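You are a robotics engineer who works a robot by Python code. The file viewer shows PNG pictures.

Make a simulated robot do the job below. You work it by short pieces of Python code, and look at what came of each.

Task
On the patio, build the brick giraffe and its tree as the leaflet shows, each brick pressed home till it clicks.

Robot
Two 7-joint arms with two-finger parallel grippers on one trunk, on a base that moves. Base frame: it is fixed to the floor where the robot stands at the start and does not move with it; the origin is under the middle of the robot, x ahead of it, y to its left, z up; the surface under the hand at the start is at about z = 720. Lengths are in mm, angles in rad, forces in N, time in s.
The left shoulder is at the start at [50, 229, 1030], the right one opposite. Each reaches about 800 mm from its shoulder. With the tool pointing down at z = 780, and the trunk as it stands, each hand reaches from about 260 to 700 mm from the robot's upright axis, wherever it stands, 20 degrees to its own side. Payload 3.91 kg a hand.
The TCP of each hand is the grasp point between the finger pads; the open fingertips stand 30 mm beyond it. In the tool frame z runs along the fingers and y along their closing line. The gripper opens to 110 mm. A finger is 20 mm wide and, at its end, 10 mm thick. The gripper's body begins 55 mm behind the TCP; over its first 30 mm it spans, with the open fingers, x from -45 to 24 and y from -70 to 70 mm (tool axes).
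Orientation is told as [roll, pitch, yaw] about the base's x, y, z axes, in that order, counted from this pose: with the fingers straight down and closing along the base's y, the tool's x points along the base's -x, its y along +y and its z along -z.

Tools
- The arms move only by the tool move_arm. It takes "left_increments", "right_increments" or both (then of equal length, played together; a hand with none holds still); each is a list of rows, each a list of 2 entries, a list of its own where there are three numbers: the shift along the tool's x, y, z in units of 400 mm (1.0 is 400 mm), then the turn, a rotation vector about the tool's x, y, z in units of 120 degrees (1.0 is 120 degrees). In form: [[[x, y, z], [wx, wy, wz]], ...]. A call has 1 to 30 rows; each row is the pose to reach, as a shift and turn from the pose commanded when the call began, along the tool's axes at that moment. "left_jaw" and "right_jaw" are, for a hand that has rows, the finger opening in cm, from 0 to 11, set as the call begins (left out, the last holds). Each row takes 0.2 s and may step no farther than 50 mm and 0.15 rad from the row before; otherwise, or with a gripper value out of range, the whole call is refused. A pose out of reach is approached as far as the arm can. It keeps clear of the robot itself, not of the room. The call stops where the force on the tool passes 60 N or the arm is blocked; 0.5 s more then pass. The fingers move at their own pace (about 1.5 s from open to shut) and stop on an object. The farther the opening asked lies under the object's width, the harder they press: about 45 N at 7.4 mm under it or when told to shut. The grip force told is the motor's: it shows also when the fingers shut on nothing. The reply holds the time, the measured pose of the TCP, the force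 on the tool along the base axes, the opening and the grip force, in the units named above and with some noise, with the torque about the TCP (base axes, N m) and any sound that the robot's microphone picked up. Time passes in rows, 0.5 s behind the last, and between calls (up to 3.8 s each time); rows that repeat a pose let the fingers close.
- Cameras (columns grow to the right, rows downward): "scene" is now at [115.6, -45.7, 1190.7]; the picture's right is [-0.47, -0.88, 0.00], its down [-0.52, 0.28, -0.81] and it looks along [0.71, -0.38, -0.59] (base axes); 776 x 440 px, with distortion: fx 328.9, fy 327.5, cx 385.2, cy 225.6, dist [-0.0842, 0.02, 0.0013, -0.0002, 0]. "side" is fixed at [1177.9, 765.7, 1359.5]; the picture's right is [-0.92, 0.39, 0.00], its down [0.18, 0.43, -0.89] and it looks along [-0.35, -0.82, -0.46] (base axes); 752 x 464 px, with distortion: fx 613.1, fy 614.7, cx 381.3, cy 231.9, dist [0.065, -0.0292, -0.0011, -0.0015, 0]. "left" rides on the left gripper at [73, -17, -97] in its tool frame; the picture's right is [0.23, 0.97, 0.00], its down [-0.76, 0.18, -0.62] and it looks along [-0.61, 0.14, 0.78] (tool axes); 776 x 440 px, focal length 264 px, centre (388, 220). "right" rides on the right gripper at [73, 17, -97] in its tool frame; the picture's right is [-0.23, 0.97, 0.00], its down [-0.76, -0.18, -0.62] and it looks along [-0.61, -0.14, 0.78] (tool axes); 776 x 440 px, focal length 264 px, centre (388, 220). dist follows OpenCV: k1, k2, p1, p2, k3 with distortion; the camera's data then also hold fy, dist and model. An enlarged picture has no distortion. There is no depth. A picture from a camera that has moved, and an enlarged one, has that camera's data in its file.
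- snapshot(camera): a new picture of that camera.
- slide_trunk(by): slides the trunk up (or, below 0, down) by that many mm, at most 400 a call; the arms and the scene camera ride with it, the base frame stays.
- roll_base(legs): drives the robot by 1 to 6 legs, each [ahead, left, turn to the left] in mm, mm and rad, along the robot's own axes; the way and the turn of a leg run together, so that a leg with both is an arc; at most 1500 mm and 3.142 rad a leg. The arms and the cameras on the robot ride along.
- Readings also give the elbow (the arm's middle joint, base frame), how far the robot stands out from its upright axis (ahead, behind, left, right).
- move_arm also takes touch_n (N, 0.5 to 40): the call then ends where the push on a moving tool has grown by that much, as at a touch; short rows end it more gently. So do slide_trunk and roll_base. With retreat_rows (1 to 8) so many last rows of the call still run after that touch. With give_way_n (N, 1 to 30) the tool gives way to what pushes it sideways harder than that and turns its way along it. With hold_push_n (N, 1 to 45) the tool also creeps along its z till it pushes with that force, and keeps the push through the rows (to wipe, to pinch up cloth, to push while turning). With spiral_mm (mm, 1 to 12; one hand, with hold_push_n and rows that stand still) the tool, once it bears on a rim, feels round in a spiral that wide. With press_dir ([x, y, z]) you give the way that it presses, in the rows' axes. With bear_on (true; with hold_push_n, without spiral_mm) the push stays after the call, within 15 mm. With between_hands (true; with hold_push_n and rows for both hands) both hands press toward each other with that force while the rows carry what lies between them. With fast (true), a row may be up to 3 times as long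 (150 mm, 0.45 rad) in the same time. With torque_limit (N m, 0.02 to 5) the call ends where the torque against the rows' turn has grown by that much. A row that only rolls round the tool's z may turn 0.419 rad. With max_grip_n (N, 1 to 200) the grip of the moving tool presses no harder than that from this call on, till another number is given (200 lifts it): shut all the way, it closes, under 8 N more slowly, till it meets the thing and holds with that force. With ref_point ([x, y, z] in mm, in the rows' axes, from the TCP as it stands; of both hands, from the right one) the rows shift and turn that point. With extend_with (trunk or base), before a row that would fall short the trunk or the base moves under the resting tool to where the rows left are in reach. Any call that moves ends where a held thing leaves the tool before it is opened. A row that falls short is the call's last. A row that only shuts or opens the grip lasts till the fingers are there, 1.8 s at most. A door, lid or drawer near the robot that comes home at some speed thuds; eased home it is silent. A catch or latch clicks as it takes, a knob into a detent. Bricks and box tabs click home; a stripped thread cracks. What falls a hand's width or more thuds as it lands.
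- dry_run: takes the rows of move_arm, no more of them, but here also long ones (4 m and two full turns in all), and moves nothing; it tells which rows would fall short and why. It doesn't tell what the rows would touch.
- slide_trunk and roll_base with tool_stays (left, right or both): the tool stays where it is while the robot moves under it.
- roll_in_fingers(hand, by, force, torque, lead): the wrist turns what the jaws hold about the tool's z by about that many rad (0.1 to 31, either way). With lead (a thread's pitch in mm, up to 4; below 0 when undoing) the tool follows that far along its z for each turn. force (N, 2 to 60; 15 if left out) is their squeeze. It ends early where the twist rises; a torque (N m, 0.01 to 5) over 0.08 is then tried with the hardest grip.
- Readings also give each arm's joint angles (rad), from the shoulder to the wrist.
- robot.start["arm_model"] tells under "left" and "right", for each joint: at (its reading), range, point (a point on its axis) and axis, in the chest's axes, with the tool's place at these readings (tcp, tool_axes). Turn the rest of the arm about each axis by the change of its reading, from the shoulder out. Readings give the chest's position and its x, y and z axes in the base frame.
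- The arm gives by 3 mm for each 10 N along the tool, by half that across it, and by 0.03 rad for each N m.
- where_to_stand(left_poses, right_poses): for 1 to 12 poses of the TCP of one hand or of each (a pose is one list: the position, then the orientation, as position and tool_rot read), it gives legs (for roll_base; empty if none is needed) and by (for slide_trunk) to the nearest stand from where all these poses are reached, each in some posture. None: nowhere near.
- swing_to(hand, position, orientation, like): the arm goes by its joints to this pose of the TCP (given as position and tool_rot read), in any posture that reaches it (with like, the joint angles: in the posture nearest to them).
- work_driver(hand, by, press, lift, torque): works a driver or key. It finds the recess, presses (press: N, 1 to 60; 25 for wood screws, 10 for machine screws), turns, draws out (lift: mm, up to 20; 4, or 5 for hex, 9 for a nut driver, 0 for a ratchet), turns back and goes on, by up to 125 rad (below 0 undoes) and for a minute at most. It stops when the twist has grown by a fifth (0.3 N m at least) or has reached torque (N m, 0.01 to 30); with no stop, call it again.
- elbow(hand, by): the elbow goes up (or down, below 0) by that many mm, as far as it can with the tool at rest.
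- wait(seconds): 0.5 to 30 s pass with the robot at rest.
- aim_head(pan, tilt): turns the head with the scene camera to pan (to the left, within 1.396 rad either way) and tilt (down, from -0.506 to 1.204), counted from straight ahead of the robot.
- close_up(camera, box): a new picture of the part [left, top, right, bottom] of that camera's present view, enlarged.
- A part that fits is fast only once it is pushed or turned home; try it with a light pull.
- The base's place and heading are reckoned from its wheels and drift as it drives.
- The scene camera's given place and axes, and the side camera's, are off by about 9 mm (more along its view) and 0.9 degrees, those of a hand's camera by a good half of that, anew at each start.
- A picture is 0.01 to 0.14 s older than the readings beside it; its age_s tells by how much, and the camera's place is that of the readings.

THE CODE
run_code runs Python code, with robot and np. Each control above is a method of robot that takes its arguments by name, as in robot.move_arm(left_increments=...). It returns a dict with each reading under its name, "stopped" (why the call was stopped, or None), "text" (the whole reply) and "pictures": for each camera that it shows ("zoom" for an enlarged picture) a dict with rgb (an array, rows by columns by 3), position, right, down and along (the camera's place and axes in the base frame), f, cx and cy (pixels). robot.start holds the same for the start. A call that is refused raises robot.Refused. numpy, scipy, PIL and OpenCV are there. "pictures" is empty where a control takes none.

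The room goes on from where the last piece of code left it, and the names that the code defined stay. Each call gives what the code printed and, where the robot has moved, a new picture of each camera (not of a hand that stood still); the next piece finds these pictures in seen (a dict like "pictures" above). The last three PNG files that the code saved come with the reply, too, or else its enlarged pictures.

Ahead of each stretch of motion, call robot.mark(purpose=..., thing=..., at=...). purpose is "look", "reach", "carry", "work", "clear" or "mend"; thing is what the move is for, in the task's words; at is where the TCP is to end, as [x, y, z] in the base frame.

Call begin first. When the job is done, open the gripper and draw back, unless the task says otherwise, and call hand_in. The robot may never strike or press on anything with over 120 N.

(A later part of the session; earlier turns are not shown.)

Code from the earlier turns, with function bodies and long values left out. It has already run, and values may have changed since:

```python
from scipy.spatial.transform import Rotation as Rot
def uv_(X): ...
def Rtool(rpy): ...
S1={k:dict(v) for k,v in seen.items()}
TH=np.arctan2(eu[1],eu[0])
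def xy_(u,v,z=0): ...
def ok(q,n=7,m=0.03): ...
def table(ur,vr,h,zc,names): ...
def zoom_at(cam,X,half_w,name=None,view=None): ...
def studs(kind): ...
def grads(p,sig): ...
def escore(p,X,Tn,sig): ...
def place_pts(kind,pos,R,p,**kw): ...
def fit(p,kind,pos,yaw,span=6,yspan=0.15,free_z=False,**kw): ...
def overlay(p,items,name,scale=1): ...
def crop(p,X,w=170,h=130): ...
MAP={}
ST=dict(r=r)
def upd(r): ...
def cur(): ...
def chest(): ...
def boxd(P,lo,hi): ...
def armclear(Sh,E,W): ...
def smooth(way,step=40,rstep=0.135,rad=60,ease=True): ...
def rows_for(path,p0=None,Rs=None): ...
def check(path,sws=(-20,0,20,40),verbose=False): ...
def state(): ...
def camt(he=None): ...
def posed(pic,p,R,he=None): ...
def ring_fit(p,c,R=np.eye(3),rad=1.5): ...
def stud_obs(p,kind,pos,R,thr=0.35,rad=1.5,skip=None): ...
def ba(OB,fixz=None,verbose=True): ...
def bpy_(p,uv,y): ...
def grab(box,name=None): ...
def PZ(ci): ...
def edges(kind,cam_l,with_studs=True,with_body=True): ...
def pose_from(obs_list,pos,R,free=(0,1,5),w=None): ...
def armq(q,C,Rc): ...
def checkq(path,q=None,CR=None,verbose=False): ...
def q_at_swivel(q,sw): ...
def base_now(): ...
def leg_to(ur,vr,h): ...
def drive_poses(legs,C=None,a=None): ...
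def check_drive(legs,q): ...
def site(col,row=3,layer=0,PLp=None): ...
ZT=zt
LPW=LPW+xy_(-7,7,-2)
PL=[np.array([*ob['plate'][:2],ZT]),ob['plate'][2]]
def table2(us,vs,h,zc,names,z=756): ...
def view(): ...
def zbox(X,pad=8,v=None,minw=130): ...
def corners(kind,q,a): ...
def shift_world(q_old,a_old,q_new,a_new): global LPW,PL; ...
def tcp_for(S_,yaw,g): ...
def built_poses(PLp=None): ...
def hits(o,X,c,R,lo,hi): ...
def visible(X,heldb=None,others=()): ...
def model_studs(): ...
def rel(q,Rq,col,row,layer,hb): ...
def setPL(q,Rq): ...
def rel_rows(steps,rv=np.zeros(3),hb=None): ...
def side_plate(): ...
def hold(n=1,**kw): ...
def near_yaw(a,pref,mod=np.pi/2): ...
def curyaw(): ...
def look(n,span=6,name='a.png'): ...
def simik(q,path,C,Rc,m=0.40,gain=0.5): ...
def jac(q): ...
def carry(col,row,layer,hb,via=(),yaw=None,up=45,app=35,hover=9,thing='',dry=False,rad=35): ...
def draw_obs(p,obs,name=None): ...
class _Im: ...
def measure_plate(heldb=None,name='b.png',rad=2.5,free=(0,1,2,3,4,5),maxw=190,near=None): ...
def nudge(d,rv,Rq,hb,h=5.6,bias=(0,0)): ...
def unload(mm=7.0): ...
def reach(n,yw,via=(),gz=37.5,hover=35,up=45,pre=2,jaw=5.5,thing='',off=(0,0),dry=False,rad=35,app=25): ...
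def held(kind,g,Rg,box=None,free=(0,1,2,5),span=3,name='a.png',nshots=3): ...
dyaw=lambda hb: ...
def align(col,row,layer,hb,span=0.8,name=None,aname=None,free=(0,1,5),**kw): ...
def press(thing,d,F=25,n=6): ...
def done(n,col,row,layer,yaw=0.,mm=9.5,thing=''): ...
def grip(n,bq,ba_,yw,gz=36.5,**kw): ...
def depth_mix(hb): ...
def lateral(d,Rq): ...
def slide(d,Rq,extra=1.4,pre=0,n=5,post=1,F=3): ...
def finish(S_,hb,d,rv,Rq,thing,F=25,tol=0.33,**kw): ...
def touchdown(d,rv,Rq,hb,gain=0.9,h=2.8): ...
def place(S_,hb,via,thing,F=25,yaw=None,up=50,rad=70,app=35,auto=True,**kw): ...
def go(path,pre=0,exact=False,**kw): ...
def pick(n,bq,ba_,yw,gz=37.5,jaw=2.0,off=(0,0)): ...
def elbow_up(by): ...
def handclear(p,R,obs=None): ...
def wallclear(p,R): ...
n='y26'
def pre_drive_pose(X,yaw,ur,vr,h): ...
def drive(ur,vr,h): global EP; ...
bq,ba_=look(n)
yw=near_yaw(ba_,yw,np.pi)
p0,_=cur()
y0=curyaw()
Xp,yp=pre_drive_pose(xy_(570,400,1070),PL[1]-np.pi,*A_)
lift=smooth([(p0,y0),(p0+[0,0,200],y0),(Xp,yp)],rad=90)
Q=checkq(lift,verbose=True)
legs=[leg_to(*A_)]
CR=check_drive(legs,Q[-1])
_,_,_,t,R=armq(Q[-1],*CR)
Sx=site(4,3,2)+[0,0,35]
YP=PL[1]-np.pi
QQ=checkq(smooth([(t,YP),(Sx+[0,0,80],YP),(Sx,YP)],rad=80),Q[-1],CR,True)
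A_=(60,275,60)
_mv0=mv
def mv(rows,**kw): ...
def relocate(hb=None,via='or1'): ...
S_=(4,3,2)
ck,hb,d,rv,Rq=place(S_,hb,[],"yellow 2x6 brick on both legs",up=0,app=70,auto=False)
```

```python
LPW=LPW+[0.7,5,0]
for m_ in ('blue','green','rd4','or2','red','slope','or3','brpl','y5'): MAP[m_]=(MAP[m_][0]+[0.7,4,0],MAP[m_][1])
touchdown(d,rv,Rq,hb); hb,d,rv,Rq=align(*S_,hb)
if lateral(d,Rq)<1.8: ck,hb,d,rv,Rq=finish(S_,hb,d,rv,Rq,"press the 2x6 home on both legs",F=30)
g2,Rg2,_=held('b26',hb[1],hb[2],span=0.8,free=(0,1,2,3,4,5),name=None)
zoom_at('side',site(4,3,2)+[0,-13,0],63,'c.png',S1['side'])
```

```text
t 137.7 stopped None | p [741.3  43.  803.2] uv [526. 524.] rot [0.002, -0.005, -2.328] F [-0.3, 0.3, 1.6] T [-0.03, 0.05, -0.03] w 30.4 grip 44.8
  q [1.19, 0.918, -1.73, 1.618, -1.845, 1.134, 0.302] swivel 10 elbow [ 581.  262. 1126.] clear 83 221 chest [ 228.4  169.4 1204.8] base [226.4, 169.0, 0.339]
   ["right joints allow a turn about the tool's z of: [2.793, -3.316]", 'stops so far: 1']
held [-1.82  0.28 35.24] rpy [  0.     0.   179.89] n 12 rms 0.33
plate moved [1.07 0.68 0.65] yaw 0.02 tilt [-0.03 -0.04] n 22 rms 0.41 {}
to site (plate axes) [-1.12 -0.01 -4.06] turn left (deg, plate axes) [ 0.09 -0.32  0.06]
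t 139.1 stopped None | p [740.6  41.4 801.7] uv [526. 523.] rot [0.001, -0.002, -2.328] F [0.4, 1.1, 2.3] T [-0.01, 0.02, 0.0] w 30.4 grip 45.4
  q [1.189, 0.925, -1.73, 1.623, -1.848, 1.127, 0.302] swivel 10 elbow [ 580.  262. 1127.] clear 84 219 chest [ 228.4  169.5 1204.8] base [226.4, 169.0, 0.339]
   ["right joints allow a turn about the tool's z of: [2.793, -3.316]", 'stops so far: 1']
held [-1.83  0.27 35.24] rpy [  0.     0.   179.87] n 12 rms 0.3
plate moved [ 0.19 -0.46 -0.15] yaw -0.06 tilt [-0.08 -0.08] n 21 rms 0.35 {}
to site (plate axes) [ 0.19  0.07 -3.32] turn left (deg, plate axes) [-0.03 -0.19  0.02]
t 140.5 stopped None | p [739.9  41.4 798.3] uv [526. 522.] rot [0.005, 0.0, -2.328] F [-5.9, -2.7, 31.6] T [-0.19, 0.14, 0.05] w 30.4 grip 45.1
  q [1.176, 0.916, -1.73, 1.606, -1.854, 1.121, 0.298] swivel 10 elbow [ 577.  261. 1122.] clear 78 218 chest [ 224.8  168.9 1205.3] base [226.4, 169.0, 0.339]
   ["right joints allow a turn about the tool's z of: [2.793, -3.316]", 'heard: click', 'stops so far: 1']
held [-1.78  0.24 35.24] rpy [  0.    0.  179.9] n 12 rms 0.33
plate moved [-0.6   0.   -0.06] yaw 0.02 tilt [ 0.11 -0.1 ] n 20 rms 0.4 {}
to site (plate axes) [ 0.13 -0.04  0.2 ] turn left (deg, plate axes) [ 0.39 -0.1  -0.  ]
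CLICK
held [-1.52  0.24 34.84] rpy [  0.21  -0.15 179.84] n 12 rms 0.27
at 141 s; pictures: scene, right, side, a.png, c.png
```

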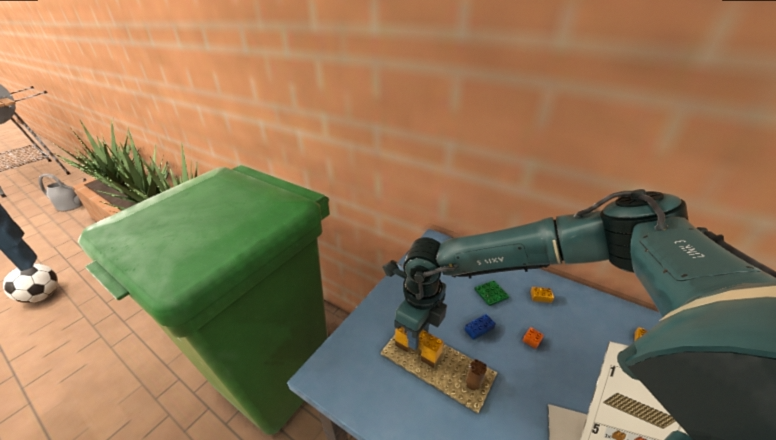

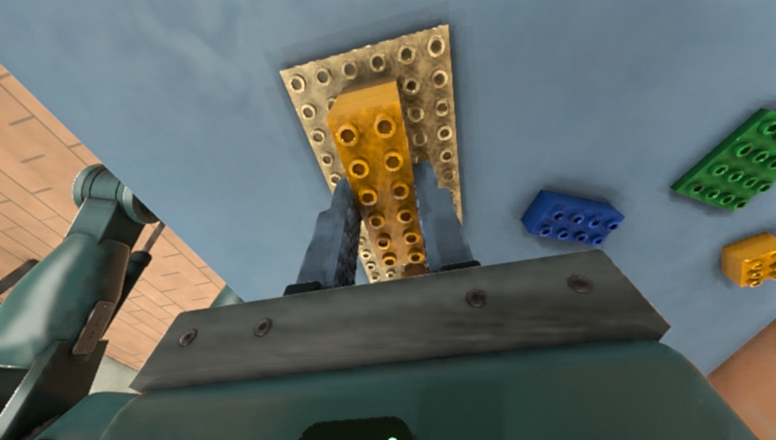

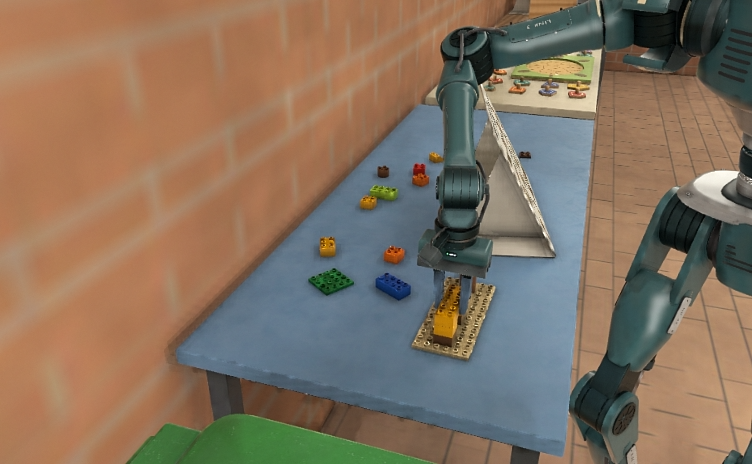

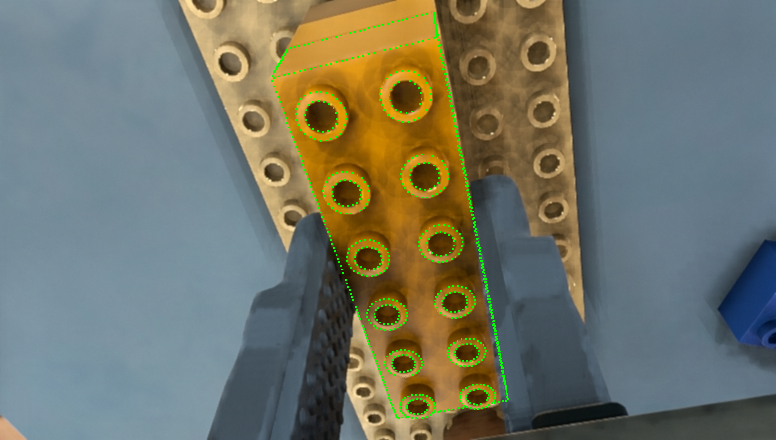

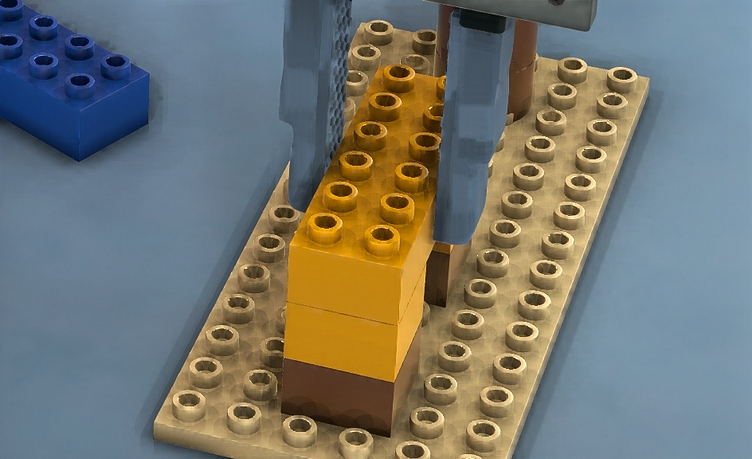

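```python
done('y26',*S_,mm=11.5,thing="giraffe's body")
n='or1'; YP=PL[1]-np.pi; yw=near_yaw(MAP[n][1],YP); print(np.degrees(yw))
reach(n,yw,via=[(xy_(660,420,850),(YP+yw)/2)],thing="orange 2x2 brick (back, step 5)",up=45,rad=60)
bq,ba_=look(n)
zoom_at('scene',site(6,3,1),65,'c.png')
```

```text
unloaded: F [1.6, 0.2, 6.5] z 798.3
-142.1058743050745
11 rows; arm clear 74 @ 10 hand 90 @ 10 swivel 9 9 32 32 reach 433 494 joint margins [1.72 1.12 0.77 0.81 1.02 0.81 2.7 ]
t 144.9 stopped None | p [ 724.6 -224.3  792.2] uv [691. 313.] rot [0.001, 0.004, -2.485] F [0.2, -0.4, -0.3] T [0.01, -0.01, -0.02] w 54.6 grip 0.1
  q [1.028, 1.429, -1.703, 1.494, -1.604, 0.894, -0.241] swivel 28 elbow [ 575.  110. 1169.] clear 86 102 chest [ 228.1  169.3 1205.2] base [226.4, 169.0, 0.339]
   ["right joints allow a turn about the tool's z of: [3.142, -2.618]", 'stops so far: 1']
or1 off map [ 1.2 -1.   0.7] -0.2 score 0.7 n 4 rms 0.34
at 145 s; pictures: scene, right, side, a.png, c.png
```

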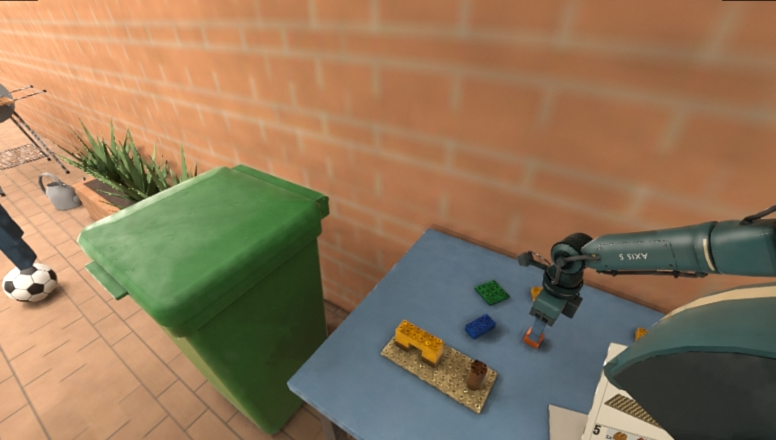

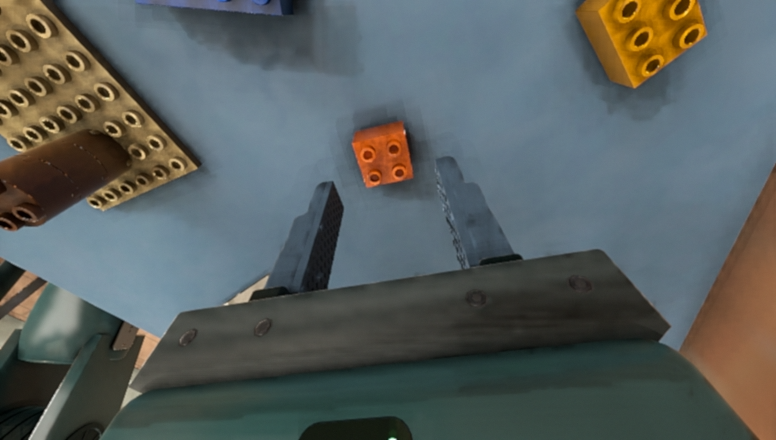

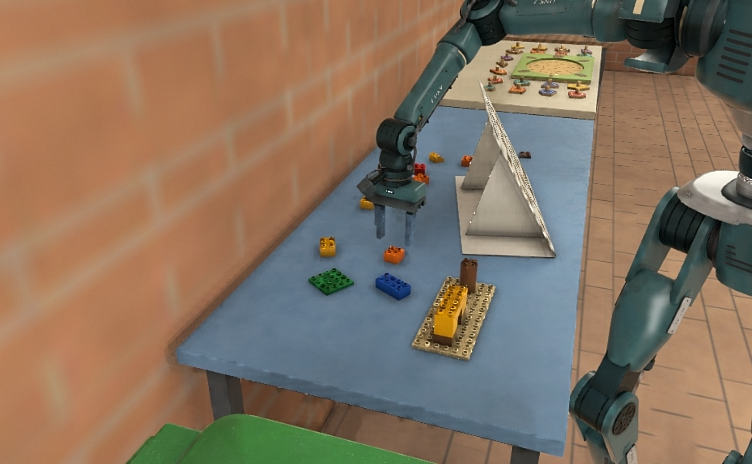

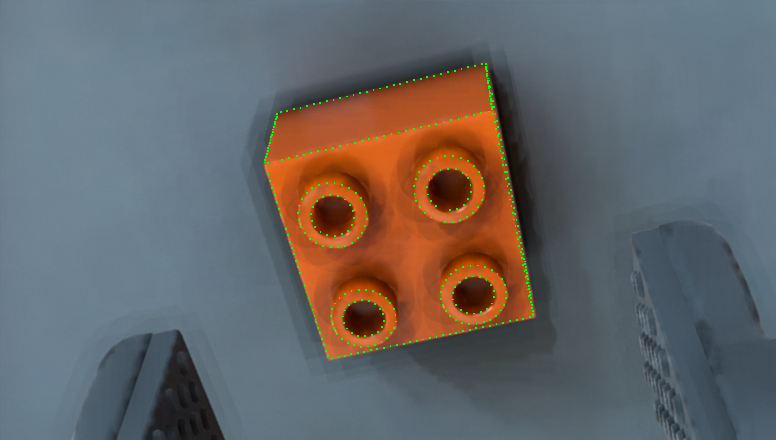

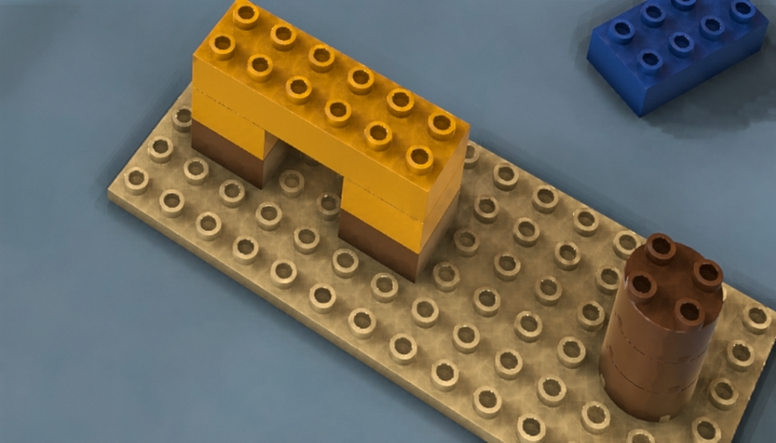

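```python
yw=near_yaw(ba_,yw); hb=grip(n,bq,ba_,yw,gz=36)
S_=(4,3,3)
ck,hb,d,rv,Rq=place(S_,hb,[(xy_(660,400,860),(YP+yw)/2)],"orange 2x2 brick on the middle of the back",up=60,rad=50)
```

```text
t 146.9 stopped None | p [ 728.1 -218.1  753.6] uv [689. 320.] rot [0.001, 0.003, -2.485] F [-0.5, -0.6, 1.2] T [-0.05, -0.01, 0.02] w 30.8 grip 44.9
  q [1.005, 1.326, -1.778, 1.379, -1.569, 0.799, -0.253] swivel 32 elbow [ 579.  133. 1152.] clear 74 91 chest [ 228.4  169.4 1205.6] base [226.4, 169.0, 0.339]
   ["right joints allow a turn about the tool's z of: [3.142, -2.618]", 'stops so far: 1']
by kinematics [ 0.    0.   35.24]
held [-2.83  0.3  34.33] rpy [   0.      0.   -179.99] n 4 rms 0.44
13 rows; arm clear 80 @ 0 hand 97 @ 0 swivel 30 7 30 8 reach 424 486 joint margins [1.71 1.14 0.8  0.77 1.02 0.76 2.69]
t 149.8 stopped None | p [742.3  41.9 825. ] uv [527. 524.] rot [0.005, 0.003, -2.328] F [0.8, 0.2, 0.5] T [-0.02, -0.05, -0.01] w 30.7 grip 44.4
  q [1.215, 0.955, -1.698, 1.67, -1.838, 1.18, 0.307] swivel 8 elbow [ 581.  252. 1134.] clear 89 219 chest [ 228.4  169.4 1205.2] base [226.4, 169.0, 0.339]
   ["right joints allow a turn about the tool's z of: [2.793, -3.316]", 'stops so far: 1']
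held [-2.82  0.29 34.41] rpy [  0.     0.   179.98] n 4 rms 0.32
held [-2.78  0.32 34.37] rpy [  0.   0. 180.] n 4 rms 0.38
plate moved [ 0.36  0.35 -0.63] yaw 0.08 tilt [-0.15 -0.08] n 39 rms 0.36 {7: (7, [-0.01, 0.01])}
to site (plate axes) [-0.51  1.76 -8.74] turn left (deg, plate axes) [ 0.14  0.09 -0.02]
t 151.1 stopped None | p [739.4  43.4 820.9] uv [524. 523.] rot [0.006, 0.004, -2.328] F [-0.1, -0.1, 2.9] T [-0.05, 0.01, 0.01] w 30.7 grip 45.1
  q [1.206, 0.946, -1.702, 1.67, -1.848, 1.173, 0.319] swivel 7 elbow [ 582.  253. 1129.] clear 85 218 chest [ 228.2  169.5 1205.2] base [226.4, 169.0, 0.339]
   ["right joints allow a turn about the tool's z of: [2.793, -3.316]", 'stops so far: 1']
held [-2.79  0.32 34.37] rpy [  0.     0.   179.99] n 4 rms 0.42
plate moved [-0.25 -0.81 -0.38] yaw 0.0 tilt [-0.15 -0.08] n 37 rms 0.34 {7: (7, [0.0, 0.0])}
to site (plate axes) [-0.39 -1.73 -4.41] turn left (deg, plate axes) [ 0.19  0.15 -0.01]
t 152.5 stopped None | p [740.8  40.7 820.2] uv [527. 522.] rot [0.003, 0.003, -2.328] F [-0.1, 1.3, 2.9] T [-0.03, 0.03, 0.01] w 30.7 grip 45.5
  q [1.203, 0.949, -1.7, 1.662, -1.843, 1.169, 0.305] swivel 8 elbow [ 582.  253. 1129.] clear 85 217 chest [ 228.1  169.6 1205.2] base [226.4, 169.0, 0.339]
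   ["right joints allow a turn about the tool's z of: [2.793, -3.316]", 'stops so far: 1']
held [-2.78  0.32 34.37] rpy [  0.     0.   179.98] n 4 rms 0.39
plate moved [ 0.03 -1.08 -0.15] yaw -0.08 tilt [-0.11 -0.07] n 38 rms 0.37 {7: (7, [-0.03, 0.01])}
to site (plate axes) [-0.12  0.15 -3.48] turn left (deg, plate axes) [ 0.06  0.1  -0.08]
t 153.9 stopped None | p [740.3  40.8 817.6] uv [526. 522.] rot [0.003, 0.003, -2.328] F [-5.1, -3.5, 26.5] T [-0.14, 0.23, 0.01] w 30.7 grip 44.8
  q [1.194, 0.941, -1.698, 1.644, -1.843, 1.162, 0.298] swivel 8 elbow [ 583.  253. 1129.] clear 85 217 chest [ 226.5  168.6 1205.9] base [226.4, 169.0, 0.339]
   ["right joints allow a turn about the tool's z of: [2.793, -3.316]", 'heard: click', 'stops so far: 1']
held [-2.77  0.32 34.37] rpy [  0.     0.   179.95] n 4 rms 0.39
plate moved [-0.51  0.06  0.57] yaw 0.03 tilt [-0.08 -0.06] n 35 rms 0.33 {7: (7, [0.0, 0.01])}
to site (plate axes) [-0.15  0.12 -0.17] turn left (deg, plate axes) [ 0.09  0.11 -0.02]
CLICK
at 154 s; pictures: scene, right, side, b.png, a.png
```

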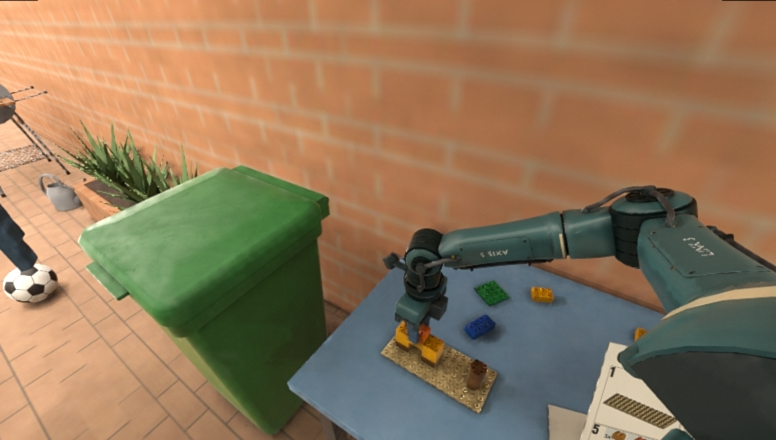

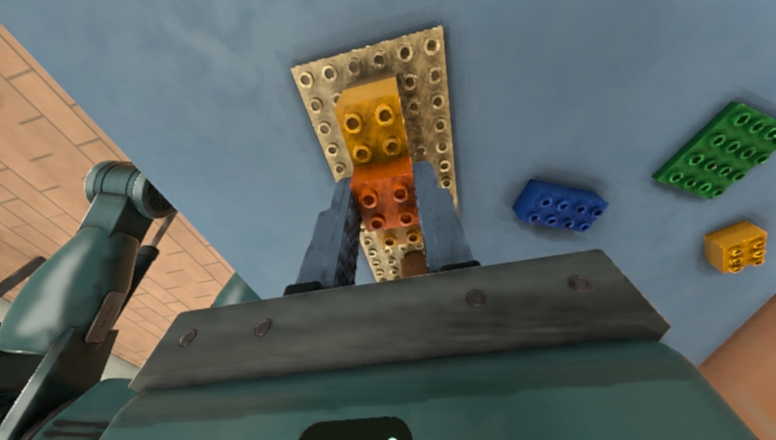

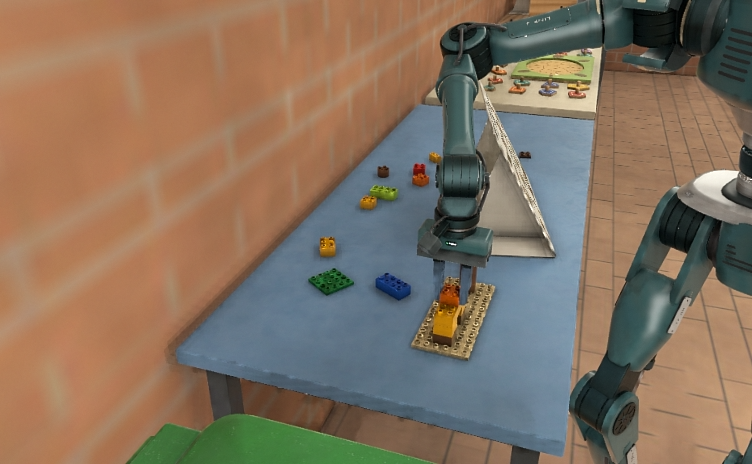

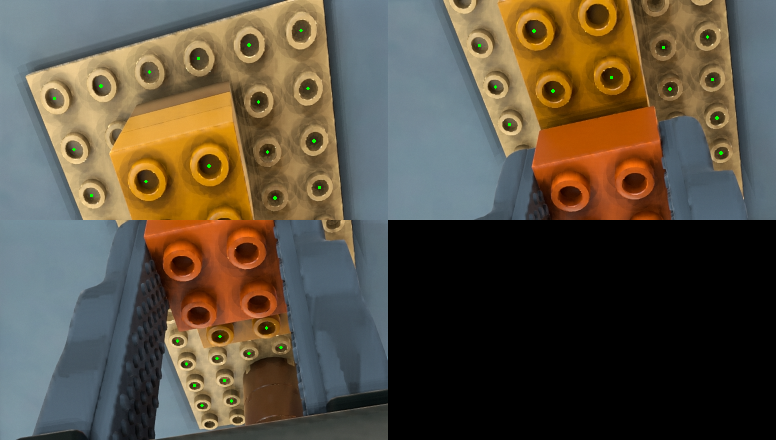

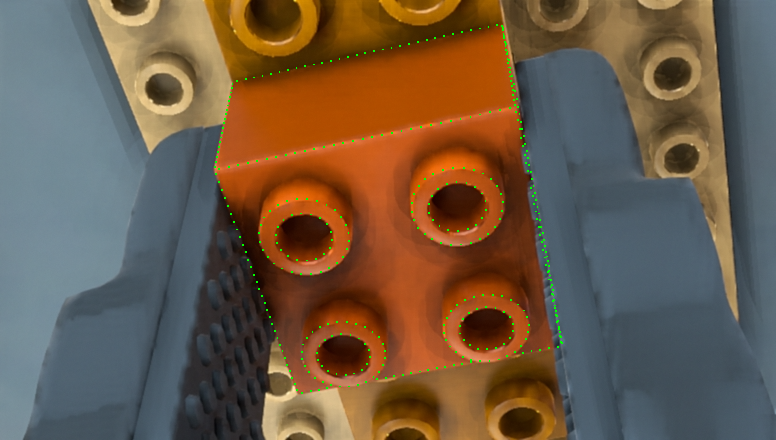

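```python
n='y4'; YP=PL[1]-np.pi; yw=near_yaw(MAP[n][1],YP); T=MAP[n][0]+[0,0,36.5]; p0,_=cur(); y0=curyaw()
pth=smooth([(p0,y0),(p0+[0,0,45],y0),(xy_(730,370,870),yw),(T+[0,0,76],yw)],rad=70); Q=checkq(pth)
C,Rc=chest(); CR=(C-[0,0,40],Rc); Sx=site(6,3,3)+[0,0,36]
Q=checkq(smooth([(T+[0,0,36],yw),(T,yw)]),Q[-1],CR,True)
Q=checkq(smooth([(T,yw),(T+[0,0,55],yw),(xy_(720,350,865),yw),(Sx+[0,0,50],YP),(Sx,YP)],rad=60),Q[-1],CR,True); print(wallclear(T,Rtool([0,0,yw])))
```

```text
16 rows; arm clear 95 @ 0 hand 142 @ 5 swivel 8 8 48 48 reach 429 582 joint margins [1.7  1.01 0.73 0.72 1.04 0.77 1.54]
3 rows; arm clear 53 @ 2 hand 192 @ 0 swivel 51 51 57 57 reach 586 594 joint margins [1.98 1.11 0.7  0.57 2.05 1.05 1.44]
 arm [72, 60, 53] 
 hand [192, 199, 203] 
 sw [51, 55, 57]
17 rows; arm clear 62 @ 16 hand 118 @ 10 swivel 52 5 52 6 reach 390 587 joint margins [1.69 0.94 0.7  0.62 1.02 0.67 1.49]
 arm [69, 90, 96, 98, 99, 101, 100, 96, 94, 92, 90, 88, 85, 82, 76, 68, 62] 
 hand [194, 181, 173, 167, 160, 154, 149, 142, 130, 121, 118, 127, 146, 164, 180, 183, 183] 
 sw [52, 42, 34, 29, 25, 22, 18, 15, 13, 11, 10, 9, 7, 6, 5, 6, 6]
42.75902704117641
at 154 s; pictures: none, as the robot has not moved
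```

```python
def trunk(by,**kw):
    upd(robot.slide_trunk(by=by,**kw)); ST['cp']=cur()[0]; state()
done('or1',*S_,mm=10.5,thing="orange brick on the back")
robot.mark(purpose="reach",thing="yellow 2x2 brick (shoulder, step 5)",at=T.tolist())
p0,_=cur(); go(smooth([(p0,y0),(p0+[0,0,45],y0),(xy_(730,370,870),yw),(T+[0,0,76],yw)],rad=70),pre=2,right_jaw=5.5); state()
if not ST['r']['stopped']: trunk(-40); bq,ba_=look(n)
```

```text
unloaded: F [-0.3, -0.2, 1.7] z 817.4
t 159.2 stopped None | p [ 680.1 -473.3  829.3] uv [823.  98.] rot [-0.003, 0.001, -2.298] F [-0.7, -0.6, -0.7] T [0.01, -0.02, 0.02] w 54.8 grip 0.1
  q [0.845, 1.499, -1.716, 0.75, -0.887, 0.986, -1.466] swivel 46 elbow [ 564.   86. 1175.] clear 113 179 chest [ 228.2  168.7 1205.3] base [226.4, 169.0, 0.339]
   ["right joints allow a turn about the tool's z of: [4.363, -1.396]", 'stops so far: 1']
t 160.3 stopped None | p [ 680.  -472.4  790.5] uv [822.  98.] rot [-0.001, -0.001, -2.298] F [0.1, -1.0, 0.4] T [0.04, 0.0, -0.02] w 54.8 grip 0.0
  q [0.866, 1.508, -1.73, 0.763, -0.897, 0.986, -1.457] swivel 47 elbow [ 567.   86. 1137.] clear 79 188 chest [ 227.7  168.9 1163.8] base [226.4, 169.0, 0.339]
   ['stops so far: 1']
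y4 off map [ 1.2 -3.  -0.3] -0.1 score 0.73 n 4 rms 0.35
at 160 s; pictures: scene, right, left, side, a.png
```

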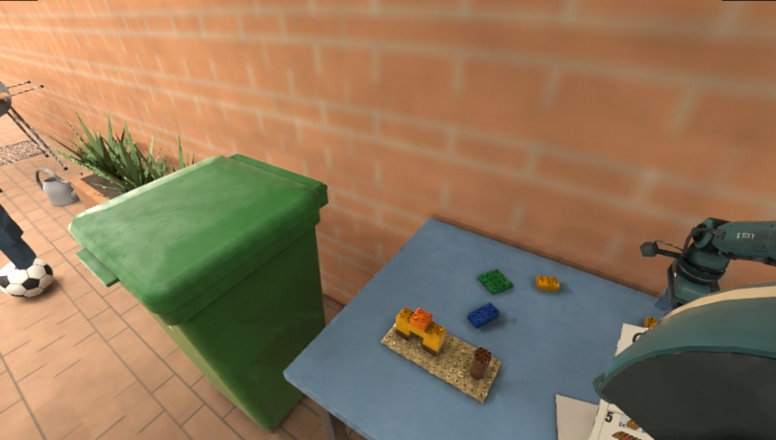

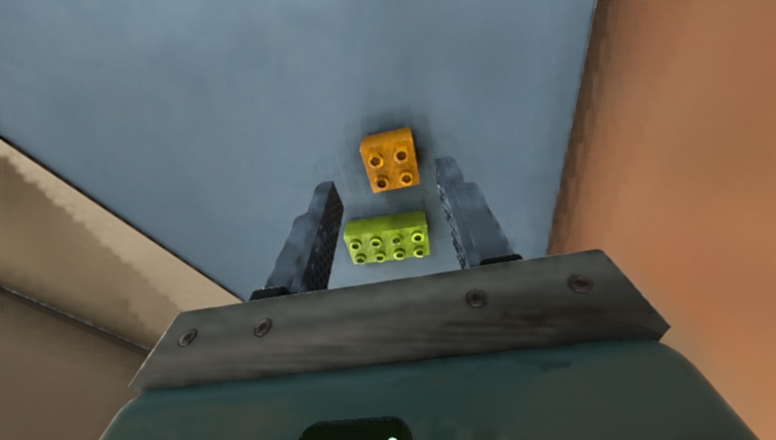

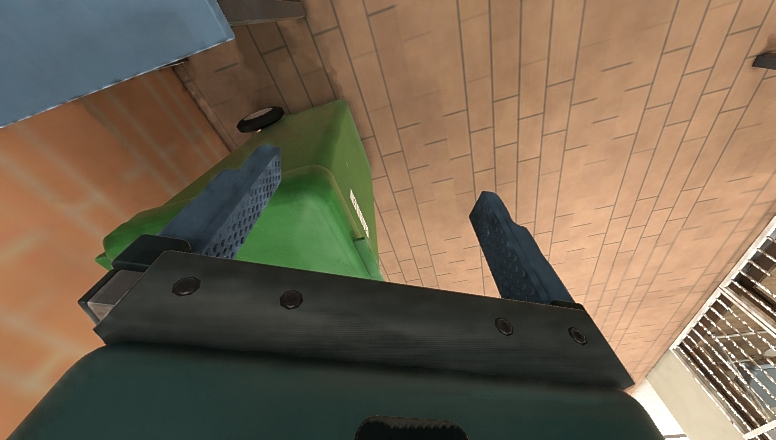

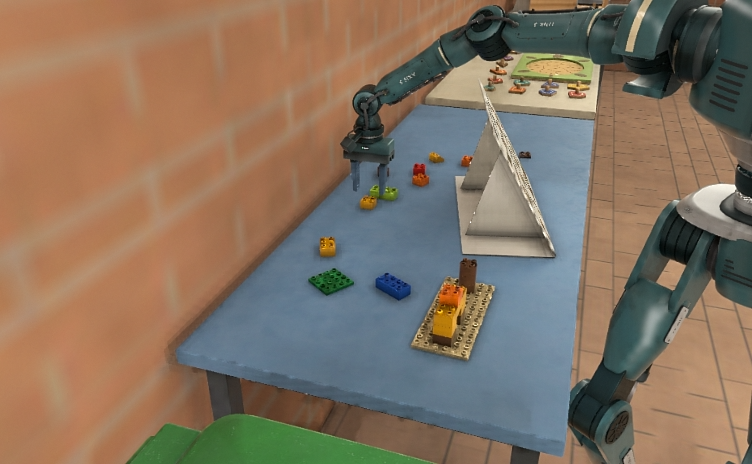

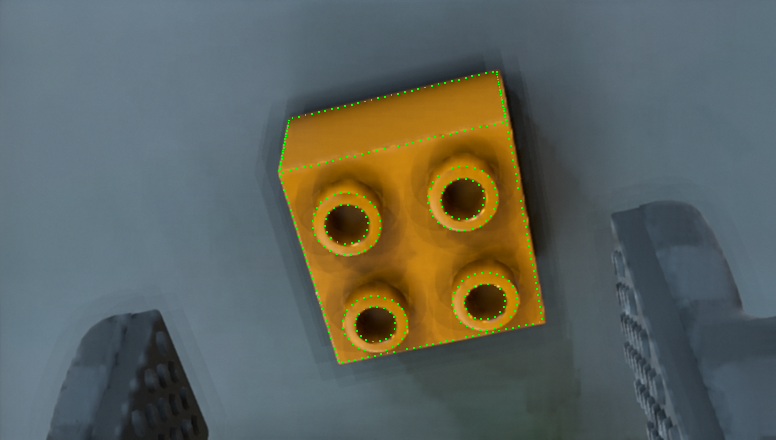

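```python
q2,a2=look('lime',name='c.png'); MAP['lime']=(np.r_[q2[:2],ZT],a2)
yw=near_yaw(ba_,yw); hb=grip(n,bq,ba_,yw,gz=36.5)
S_=(6,3,3)
carry(6+6/16,3,3,hb,via=[(xy_(720,350,870),yw)],up=55,yaw=PL[1]-np.pi-dyaw(hb),thing="yellow 2x2 brick on the shoulder, beside the orange one",rad=60,app=40)
hb=depth_mix(hb); hb,d,rv,Rq=align(*S_,hb,name='b.png')
```

```text
lime off map [ 1.9 -0.3  0.3] -0.2 score 0.72 n 8 rms 0.23
t 162.3 stopped None | p [ 681.6 -476.2  753.8] uv [826.  96.] rot [-0.001, -0.001, -2.298] F [0.5, -1.0, 0.4] T [-0.05, -0.01, 0.02] w 30.7 grip 44.9
  q [0.742, 1.367, -1.738, 0.565, -0.726, 0.969, -1.571] swivel 55 elbow [ 571.  111. 1102.] clear 46 206 chest [ 227.7  168.9 1163.8] base [226.4, 169.0, 0.339]
   ["right joints allow a turn about the tool's z of: [4.538, -1.396]", 'stops so far: 1']
by kinematics [ 0.   0.  36.1]
held [-0.55  0.14 34.87] rpy [ 0.    0.   89.79] n 4 rms 0.55
19 rows; arm clear 50 @ 18 hand 117 @ 10 swivel 51 2 51 3 reach 383 590 joint margins [1.79 0.94 0.82 0.59 0.98 0.62 1.48]
t 166.2 stopped None | p [710.8  11.6 827.7] uv [524. 481.] rot [0.0, 0.004, -2.326] F [0.0, -1.2, -0.8] T [-0.04, -0.01, 0.0] w 30.7 grip 45.3
  q [1.072, 1.126, -1.447, 1.887, -1.881, 1.326, 0.309] swivel 1 elbow [ 586.  195. 1093.] clear 48 176 chest [ 228.7  169.9 1166.6] base [226.4, 169.0, 0.339]
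   ["right joints allow a turn about the tool's z of: [2.618, -3.316]", 'stops so far: 1']
held [-0.34  0.19 34.73] rpy [ 0.    0.   89.92] n 4 rms 0.44
held [-0.39  0.19 34.8 ] rpy [ 0.    0.   89.96] n 4 rms 0.48
plate moved [1.66 1.41 1.08] yaw 0.0 tilt [ 0.02 -0.14] n 41 rms 0.34 {7: (2, [-0.01, -0.02]), 8: (7, [0.0, 0.01]), 6: (1, [-0.04, -0.01])}
to site (plate axes) [ 8.98 -1.77 -9.36] turn left (deg, plate axes) [ 0.02  0.09 -0.14]
at 166 s; pictures: scene, right, side, c.png, a.png, b.png
```

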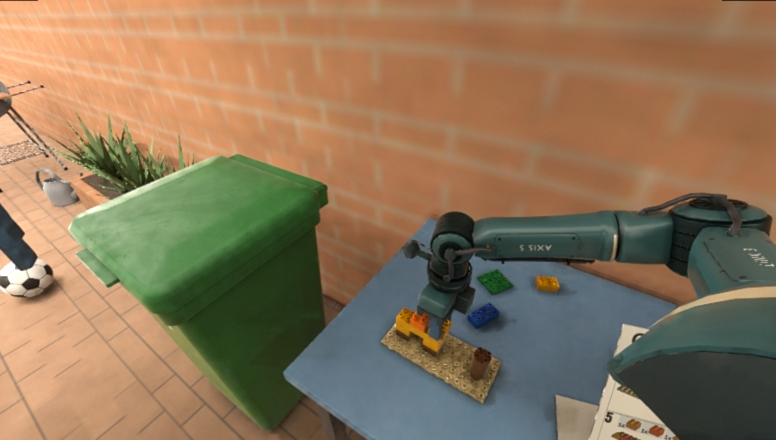

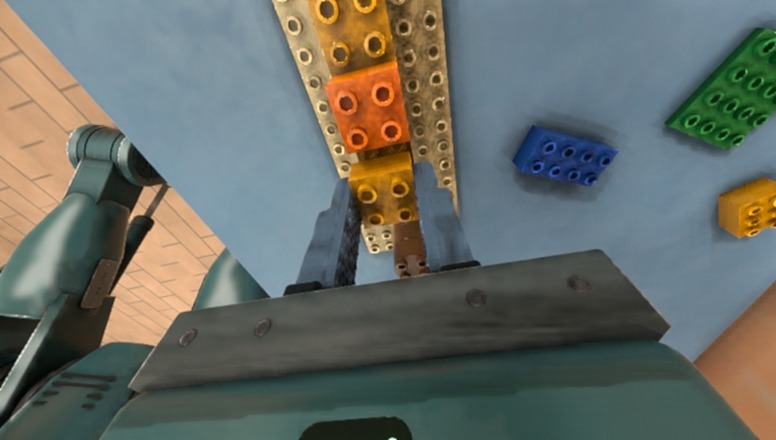

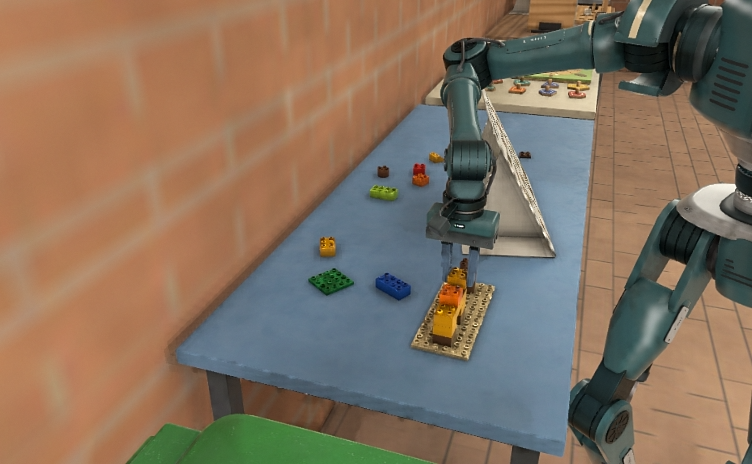

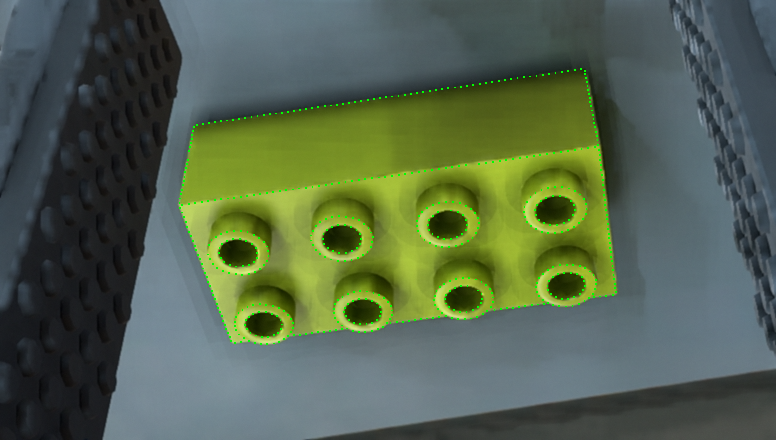

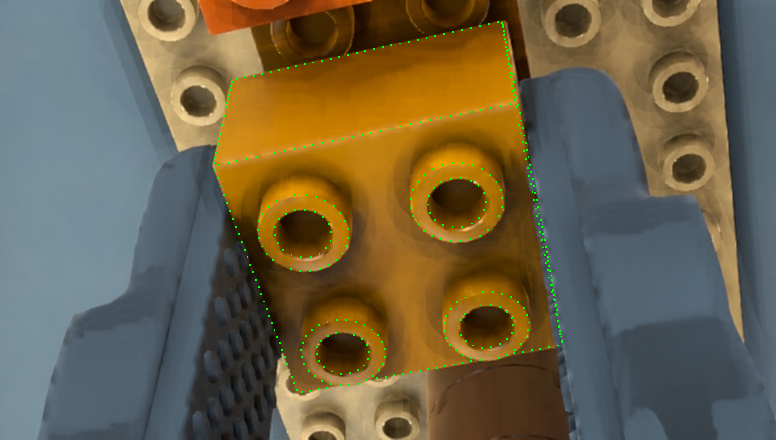

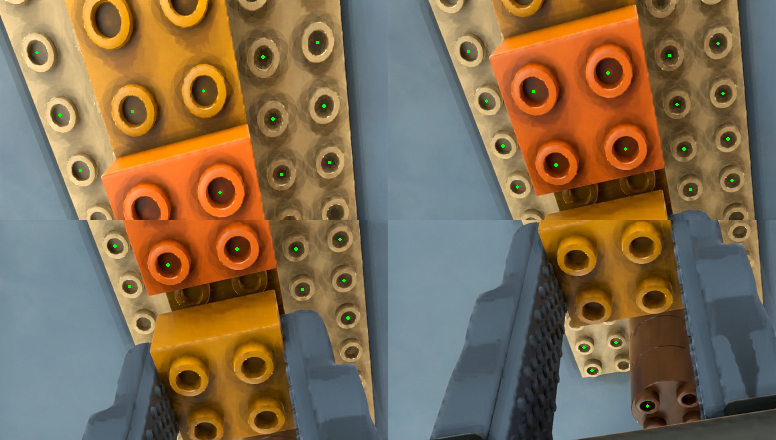

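```python
touchdown(d+Rq@np.array([-0.7,0.3,0]),rv,Rq,hb); hb,d,rv,Rq=align(*S_,hb)
if lateral(d,Rq)<2.6: ck,hb,d,rv,Rq=finish(S_,hb,d,rv,Rq,"press the shoulder's yellow brick home")
```

```text
t 167.3 stopped None | p [718.7  16.1 820.8] uv [527. 489.] rot [0.0, 0.004, -2.326] F [-0.4, -1.6, 1.5] T [-0.01, 0.0, 0.02] w 30.7 grip 45.0
  q [1.114, 1.1, -1.499, 1.848, -1.869, 1.306, 0.304] swivel 3 elbow [ 586.  205. 1095.] clear 51 184 chest [ 228.   168.7 1163.3] base [226.4, 169.0, 0.339]
   ["right joints allow a turn about the tool's z of: [2.793, -3.316]", 'stops so far: 1']
held [-0.35  0.21 34.8 ] rpy [ 0.    0.   89.95] n 4 rms 0.33
plate moved [ 0.67 -0.73  0.43] yaw -0.02 tilt [-0.01 -0.11] n 82 rms 0.43 {7: (12, [-0.02, -0.0]), 8: (10, [0.02, 0.0])}
to site (plate axes) [ 0.21 -0.08 -3.1 ] turn left (deg, plate axes) [-0.01  0.12 -0.15]
t 168.7 stopped None | p [718.   16.  817.4] uv [526. 489.] rot [0.0, -0.001, -2.326] F [-5.0, -4.7, 26.1] T [-0.09, 0.35, 0.03] w 30.7 grip 45.0
  q [1.105, 1.091, -1.497, 1.833, -1.871, 1.3, 0.298] swivel 3 elbow [ 585.  207. 1092.] clear 48 185 chest [ 226.6  168.8 1162.6] base [226.4, 169.0, 0.339]
   ["right joints allow a turn about the tool's z of: [2.793, -3.316]", 'heard: click', 'stops so far: 1']
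held [-0.38  0.18 34.8 ] rpy [ 0.    0.   89.92] n 4 rms 0.43
plate moved [-0.92 -0.44  0.41] yaw 0.0 tilt [-0.09  0.04] n 41 rms 0.45 {7: (6, [-0.02, -0.0]), 8: (5, [0.03, -0.01])}
to site (plate axes) [ 0.2  -0.09  0.23] turn left (deg, plate axes) [-0.09 -0.02 -0.12]
CLICK
at 169 s; pictures: scene, right, side, a.png
```

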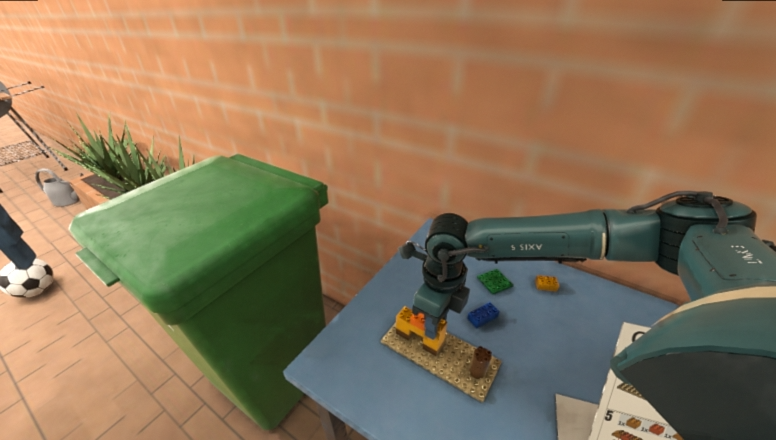

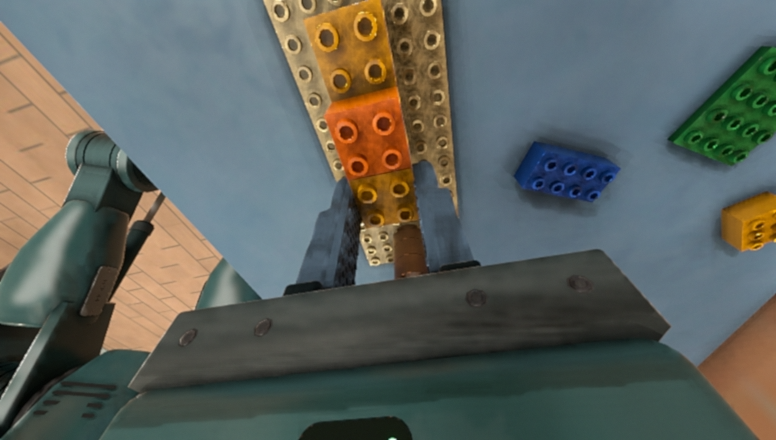

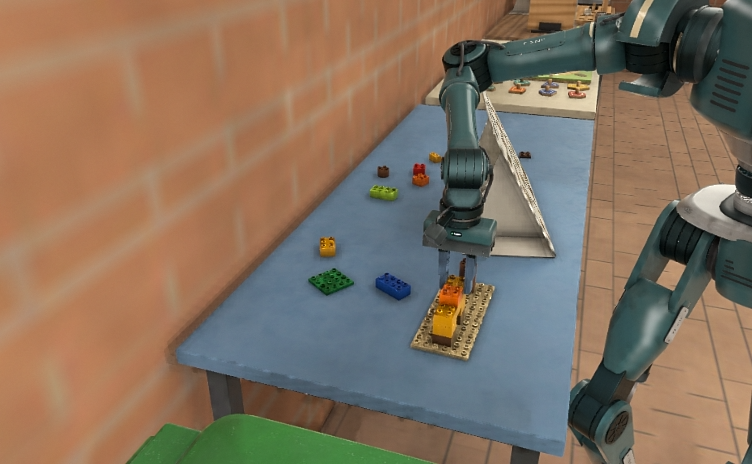

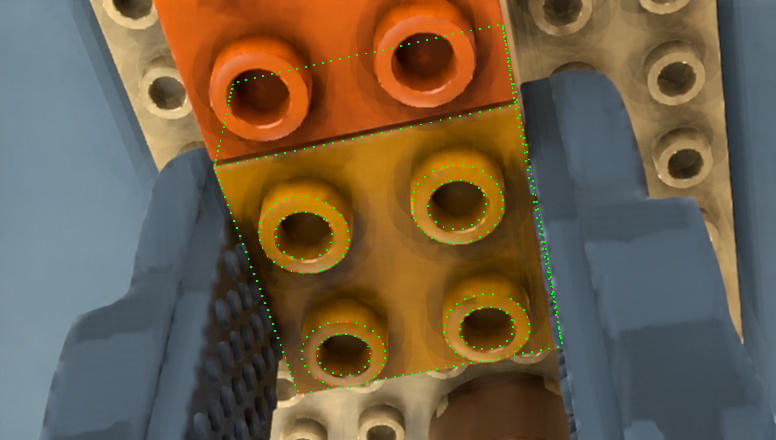

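```python
n='slope'; T=MAP[n][0]+[0,0,35.5]; yw=near_yaw(MAP[n][1],-np.pi,2*np.pi); print(np.degrees(yw)); p0,_=cur(); y0=curyaw(); YP=PL[1]-np.pi
for B in ((54,-70,40),(54,-30,35),(58,-130,50)):
    print(B); Xp,yp=pre_drive_pose(T+[0,0,150],yw,*B); print(uv_(Xp),np.degrees(yp))
    lift=smooth([(p0,y0),(p0+[0,0,55],y0),(Xp,yp)],rad=50); Q=checkq(lift)
    legs=[leg_to(*B)]; CR=check_drive(legs,Q[-1]); print([(round(uv_(C)[0]),round(np.degrees(a-TH))) for C,a in drive_poses(legs)][::3])
    Q=checkq(smooth([(T+[0,0,150],yw),(T,yw)]),Q[-1],CR); print(Q[-1])
    # back, with the hand turned half round
    Q=checkq(smooth([(T,yw),(T+[0,0,40],yw),(T+[0,0,150],yw+1.6)]),Q[-1],CR)
    Sx=site(2,3,3)+[0,0,35]; Q=checkq(smooth([(Xp,yp+1.6),(Sx+[0,0,60],YP+np.pi),(Sx,YP+np.pi)]),Q[-1]); print(Q[-1])
```

```text
-172.93963231698658
(54, -70, 40)
[770.814 340.785 903.937] -152.05125271683488
10 rows; arm clear 55 @ 0 hand 141 @ 5 swivel 2 1 6 6 reach 389 511 joint margins [1.75 1.13 1.09 0.62 1.02 0.6  2.7 ]
drive: arm 85 hand 57 thigh gap 60 end [  54.     -70.005 1162.6  ] 40.00000000000001 tcp [ 742.828 -264.621  902.384] shoulder [ 239.501 -213.29  1162.6  ]
[(60, 60), (67, 57), (71, 54), (72, 50), (70, 47), (65, 44), (57, 41)]
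6 rows; arm clear 93 @ 5 hand 69 @ 4 swivel 7 7 20 20 reach 514 552 joint margins [1.77 1.16 1.07 0.99 1.29 0.65 2.62]
[ 0.97   1.22  -1.498  1.022 -1.479  1.045 -0.382]
15 rows; arm clear 95 @ 0 hand 57 @ 13 swivel 19 6 19 6 reach 511 545 joint margins [1.74 1.14 1.07 1.04 1.29 0.6  1.12]
17 rows; arm clear 52 @ 16 hand 138 @ 6 swivel 6 -1 6 2 reach 431 505 joint margins [1.7  1.15 0.99 0.81 1.06 0.56 0.13]
[ 1.217  0.899 -1.575  1.615 -1.807  1.303 -2.869]
(54, -30, 35)
[779.977 366.736 903.937] -147.05125271683485
10 rows; arm clear 55 @ 0 hand 153 @ 4 swivel 2 1 4 4 reach 390 527 joint margins [1.72 1.21 1.09 0.62 1.02 0.58 2.62]
drive: arm 78 hand 62 thigh gap 59 end [  54.     -30.007 1162.6  ] 35.00000000000001 tcp [ 742.819 -264.571  902.331] shoulder [ 226.307 -188.914 1162.6  ]
[(60, 60), (68, 56), (72, 52), (73, 48), (71, 44), (66, 40), (57, 36)]
6 rows; arm clear 84 @ 5 hand 69 @ 4 swivel 5 5 16 16 reach 530 566 joint margins [1.75 1.25 1.11 0.87 1.27 0.62 2.51]
[ 0.986  1.127 -1.457  0.901 -1.5    1.091 -0.496]
15 rows; arm clear 87 @ 0 hand 57 @ 13 swivel 15 4 15 4 reach 527 560 joint margins [1.72 1.23 1.11 0.92 1.27 0.58 1.02]
16 rows; arm clear 52 @ 15 hand 150 @ 6 swivel 4 -1 4 3 reach 434 521 joint margins [1.69 1.23 0.99 0.82 1.06 0.57 0.13]
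[ 1.221  0.899 -1.58   1.615 -1.805  1.301 -2.869]
(58, -130, 50)
[755.846 274.088 903.937] -162.05125271683488
11 rows; arm clear 55 @ 0 hand 109 @ 6 swivel 2 1 12 12 reach 385 484 joint margins [1.78 0.94 1.09 0.6  1.02 0.61 2.7 ]
drive: arm 92 hand 48 thigh gap 65 end [  58.    -130.002 1162.6  ] 50.0 tcp [ 742.86  -264.719  902.501] shoulder [ 265.564 -238.898 1162.6  ]
[(59, 60), (64, 59), (66, 57), (67, 55), (67, 54), (64, 52), (60, 51)]
6 rows; arm clear 103 @ 5 hand 69 @ 4 swivel 14 14 30 30 reach 486 526 joint margins [1.82 0.96 0.95 1.08 1.35 0.73 2.77]
[ 0.957  1.403 -1.615  1.2   -1.409  0.93  -0.231]
15 rows; arm clear 104 @ 0 hand 57 @ 13 swivel 27 11 27 11 reach 483 519 joint margins [1.78 0.94 0.96 1.06 1.34 0.68 1.25]
18 rows; arm clear 51 @ 17 hand 107 @ 5 swivel 11 -1 11 2 reach 418 478 joint margins [1.71 0.95 1.   0.74 1.05 0.56 0.13]
[ 1.211  0.899 -1.567  1.615 -1.81   1.307 -2.87 ]
at 169 s; pictures: none, as the robot has not moved
```

```python
B=(42,-110,45); print([(round(uv_(C)[0]),round(np.degrees(a-TH))) for C,a in drive_poses([leg_to(*B)])][::2])
Xp,yp=pre_drive_pose(T+[0,0,150],yw,*B)
done('y4',*S_,mm=10,thing="yellow brick on the shoulder")
p0,_=cur(); lift=smooth([(p0,y0),(p0+[0,0,55],y0),(Xp,yp)],rad=50); Q=checkq(lift); check_drive([leg_to(*B)],Q[-1])
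robot.mark(purpose="reach",thing="yellow slope brick (rump, step 5), behind the leaflet",at=T.tolist())
go(lift,pre=2,right_jaw=5.5); state()
if not ST['r']['stopped']: drive(*B)
```

```text
[(59, 60), (62, 59), (64, 57), (64, 55), (64, 54), (62, 52), (60, 51), (56, 49), (51, 47), (45, 46)]
unloaded: F [0.0, -0.2, 4.2] z 817.5
11 rows; arm clear 55 @ 0 hand 135 @ 5 swivel 2 1 7 7 reach 387 509 joint margins [1.76 1.09 1.09 0.61 1.02 0.6  2.7 ]
drive: arm 88 hand 53 thigh gap 67 end [  42.    -110.003 1162.9  ] 44.999999999999986 tcp [ 742.582 -264.762  903.723] shoulder [ 239.283 -236.575 1162.9  ]
t 172.9 stopped None | p [ 790.9 -275.   902.8] uv [774. 319.] rot [-0.002, -0.002, -2.738] F [0.0, -0.4, 0.0] T [0.04, -0.02, -0.01] w 54.4 grip 0.0
  q [1.126, 1.468, -1.321, 1.304, -1.562, 1.375, -0.237] swivel 5 elbow [ 573.  105. 1144.] clear 88 181 chest [ 228.9  168.8 1167.9] base [226.4, 169.0, 0.339]
   ["right joints allow a turn about the tool's z of: [3.142, -2.618]", 'stops so far: 1']
drive: arm 87 hand 53 thigh gap 67 end [  42.    -110.003 1167.9  ] 44.999999999999986 tcp [ 741.438 -265.817  901.542] shoulder [ 239.283 -236.575 1167.9  ]
t 175.4 stopped None | p [ 368.  -697.6  902.4] uv [ 738. -277.] rot [0.0, 0.0, -3.025] F [-0.6, -1.1, 0.4] T [0.0, -0.04, 0.01] w 54.4 grip 0.0
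  q [1.126, 1.471, -1.321, 1.307, -1.562, 1.375, -0.236] swivel 8 elbow [ 484. -428. 1152.] clear 146 92 chest [ -47.  -113.1 1168.2] base [-50.1, -109.5, 0.053]
   ['stops so far: 1']
base [  40. -116. 1168.] 44.5
at 175 s; pictures: scene, right, left, side
```

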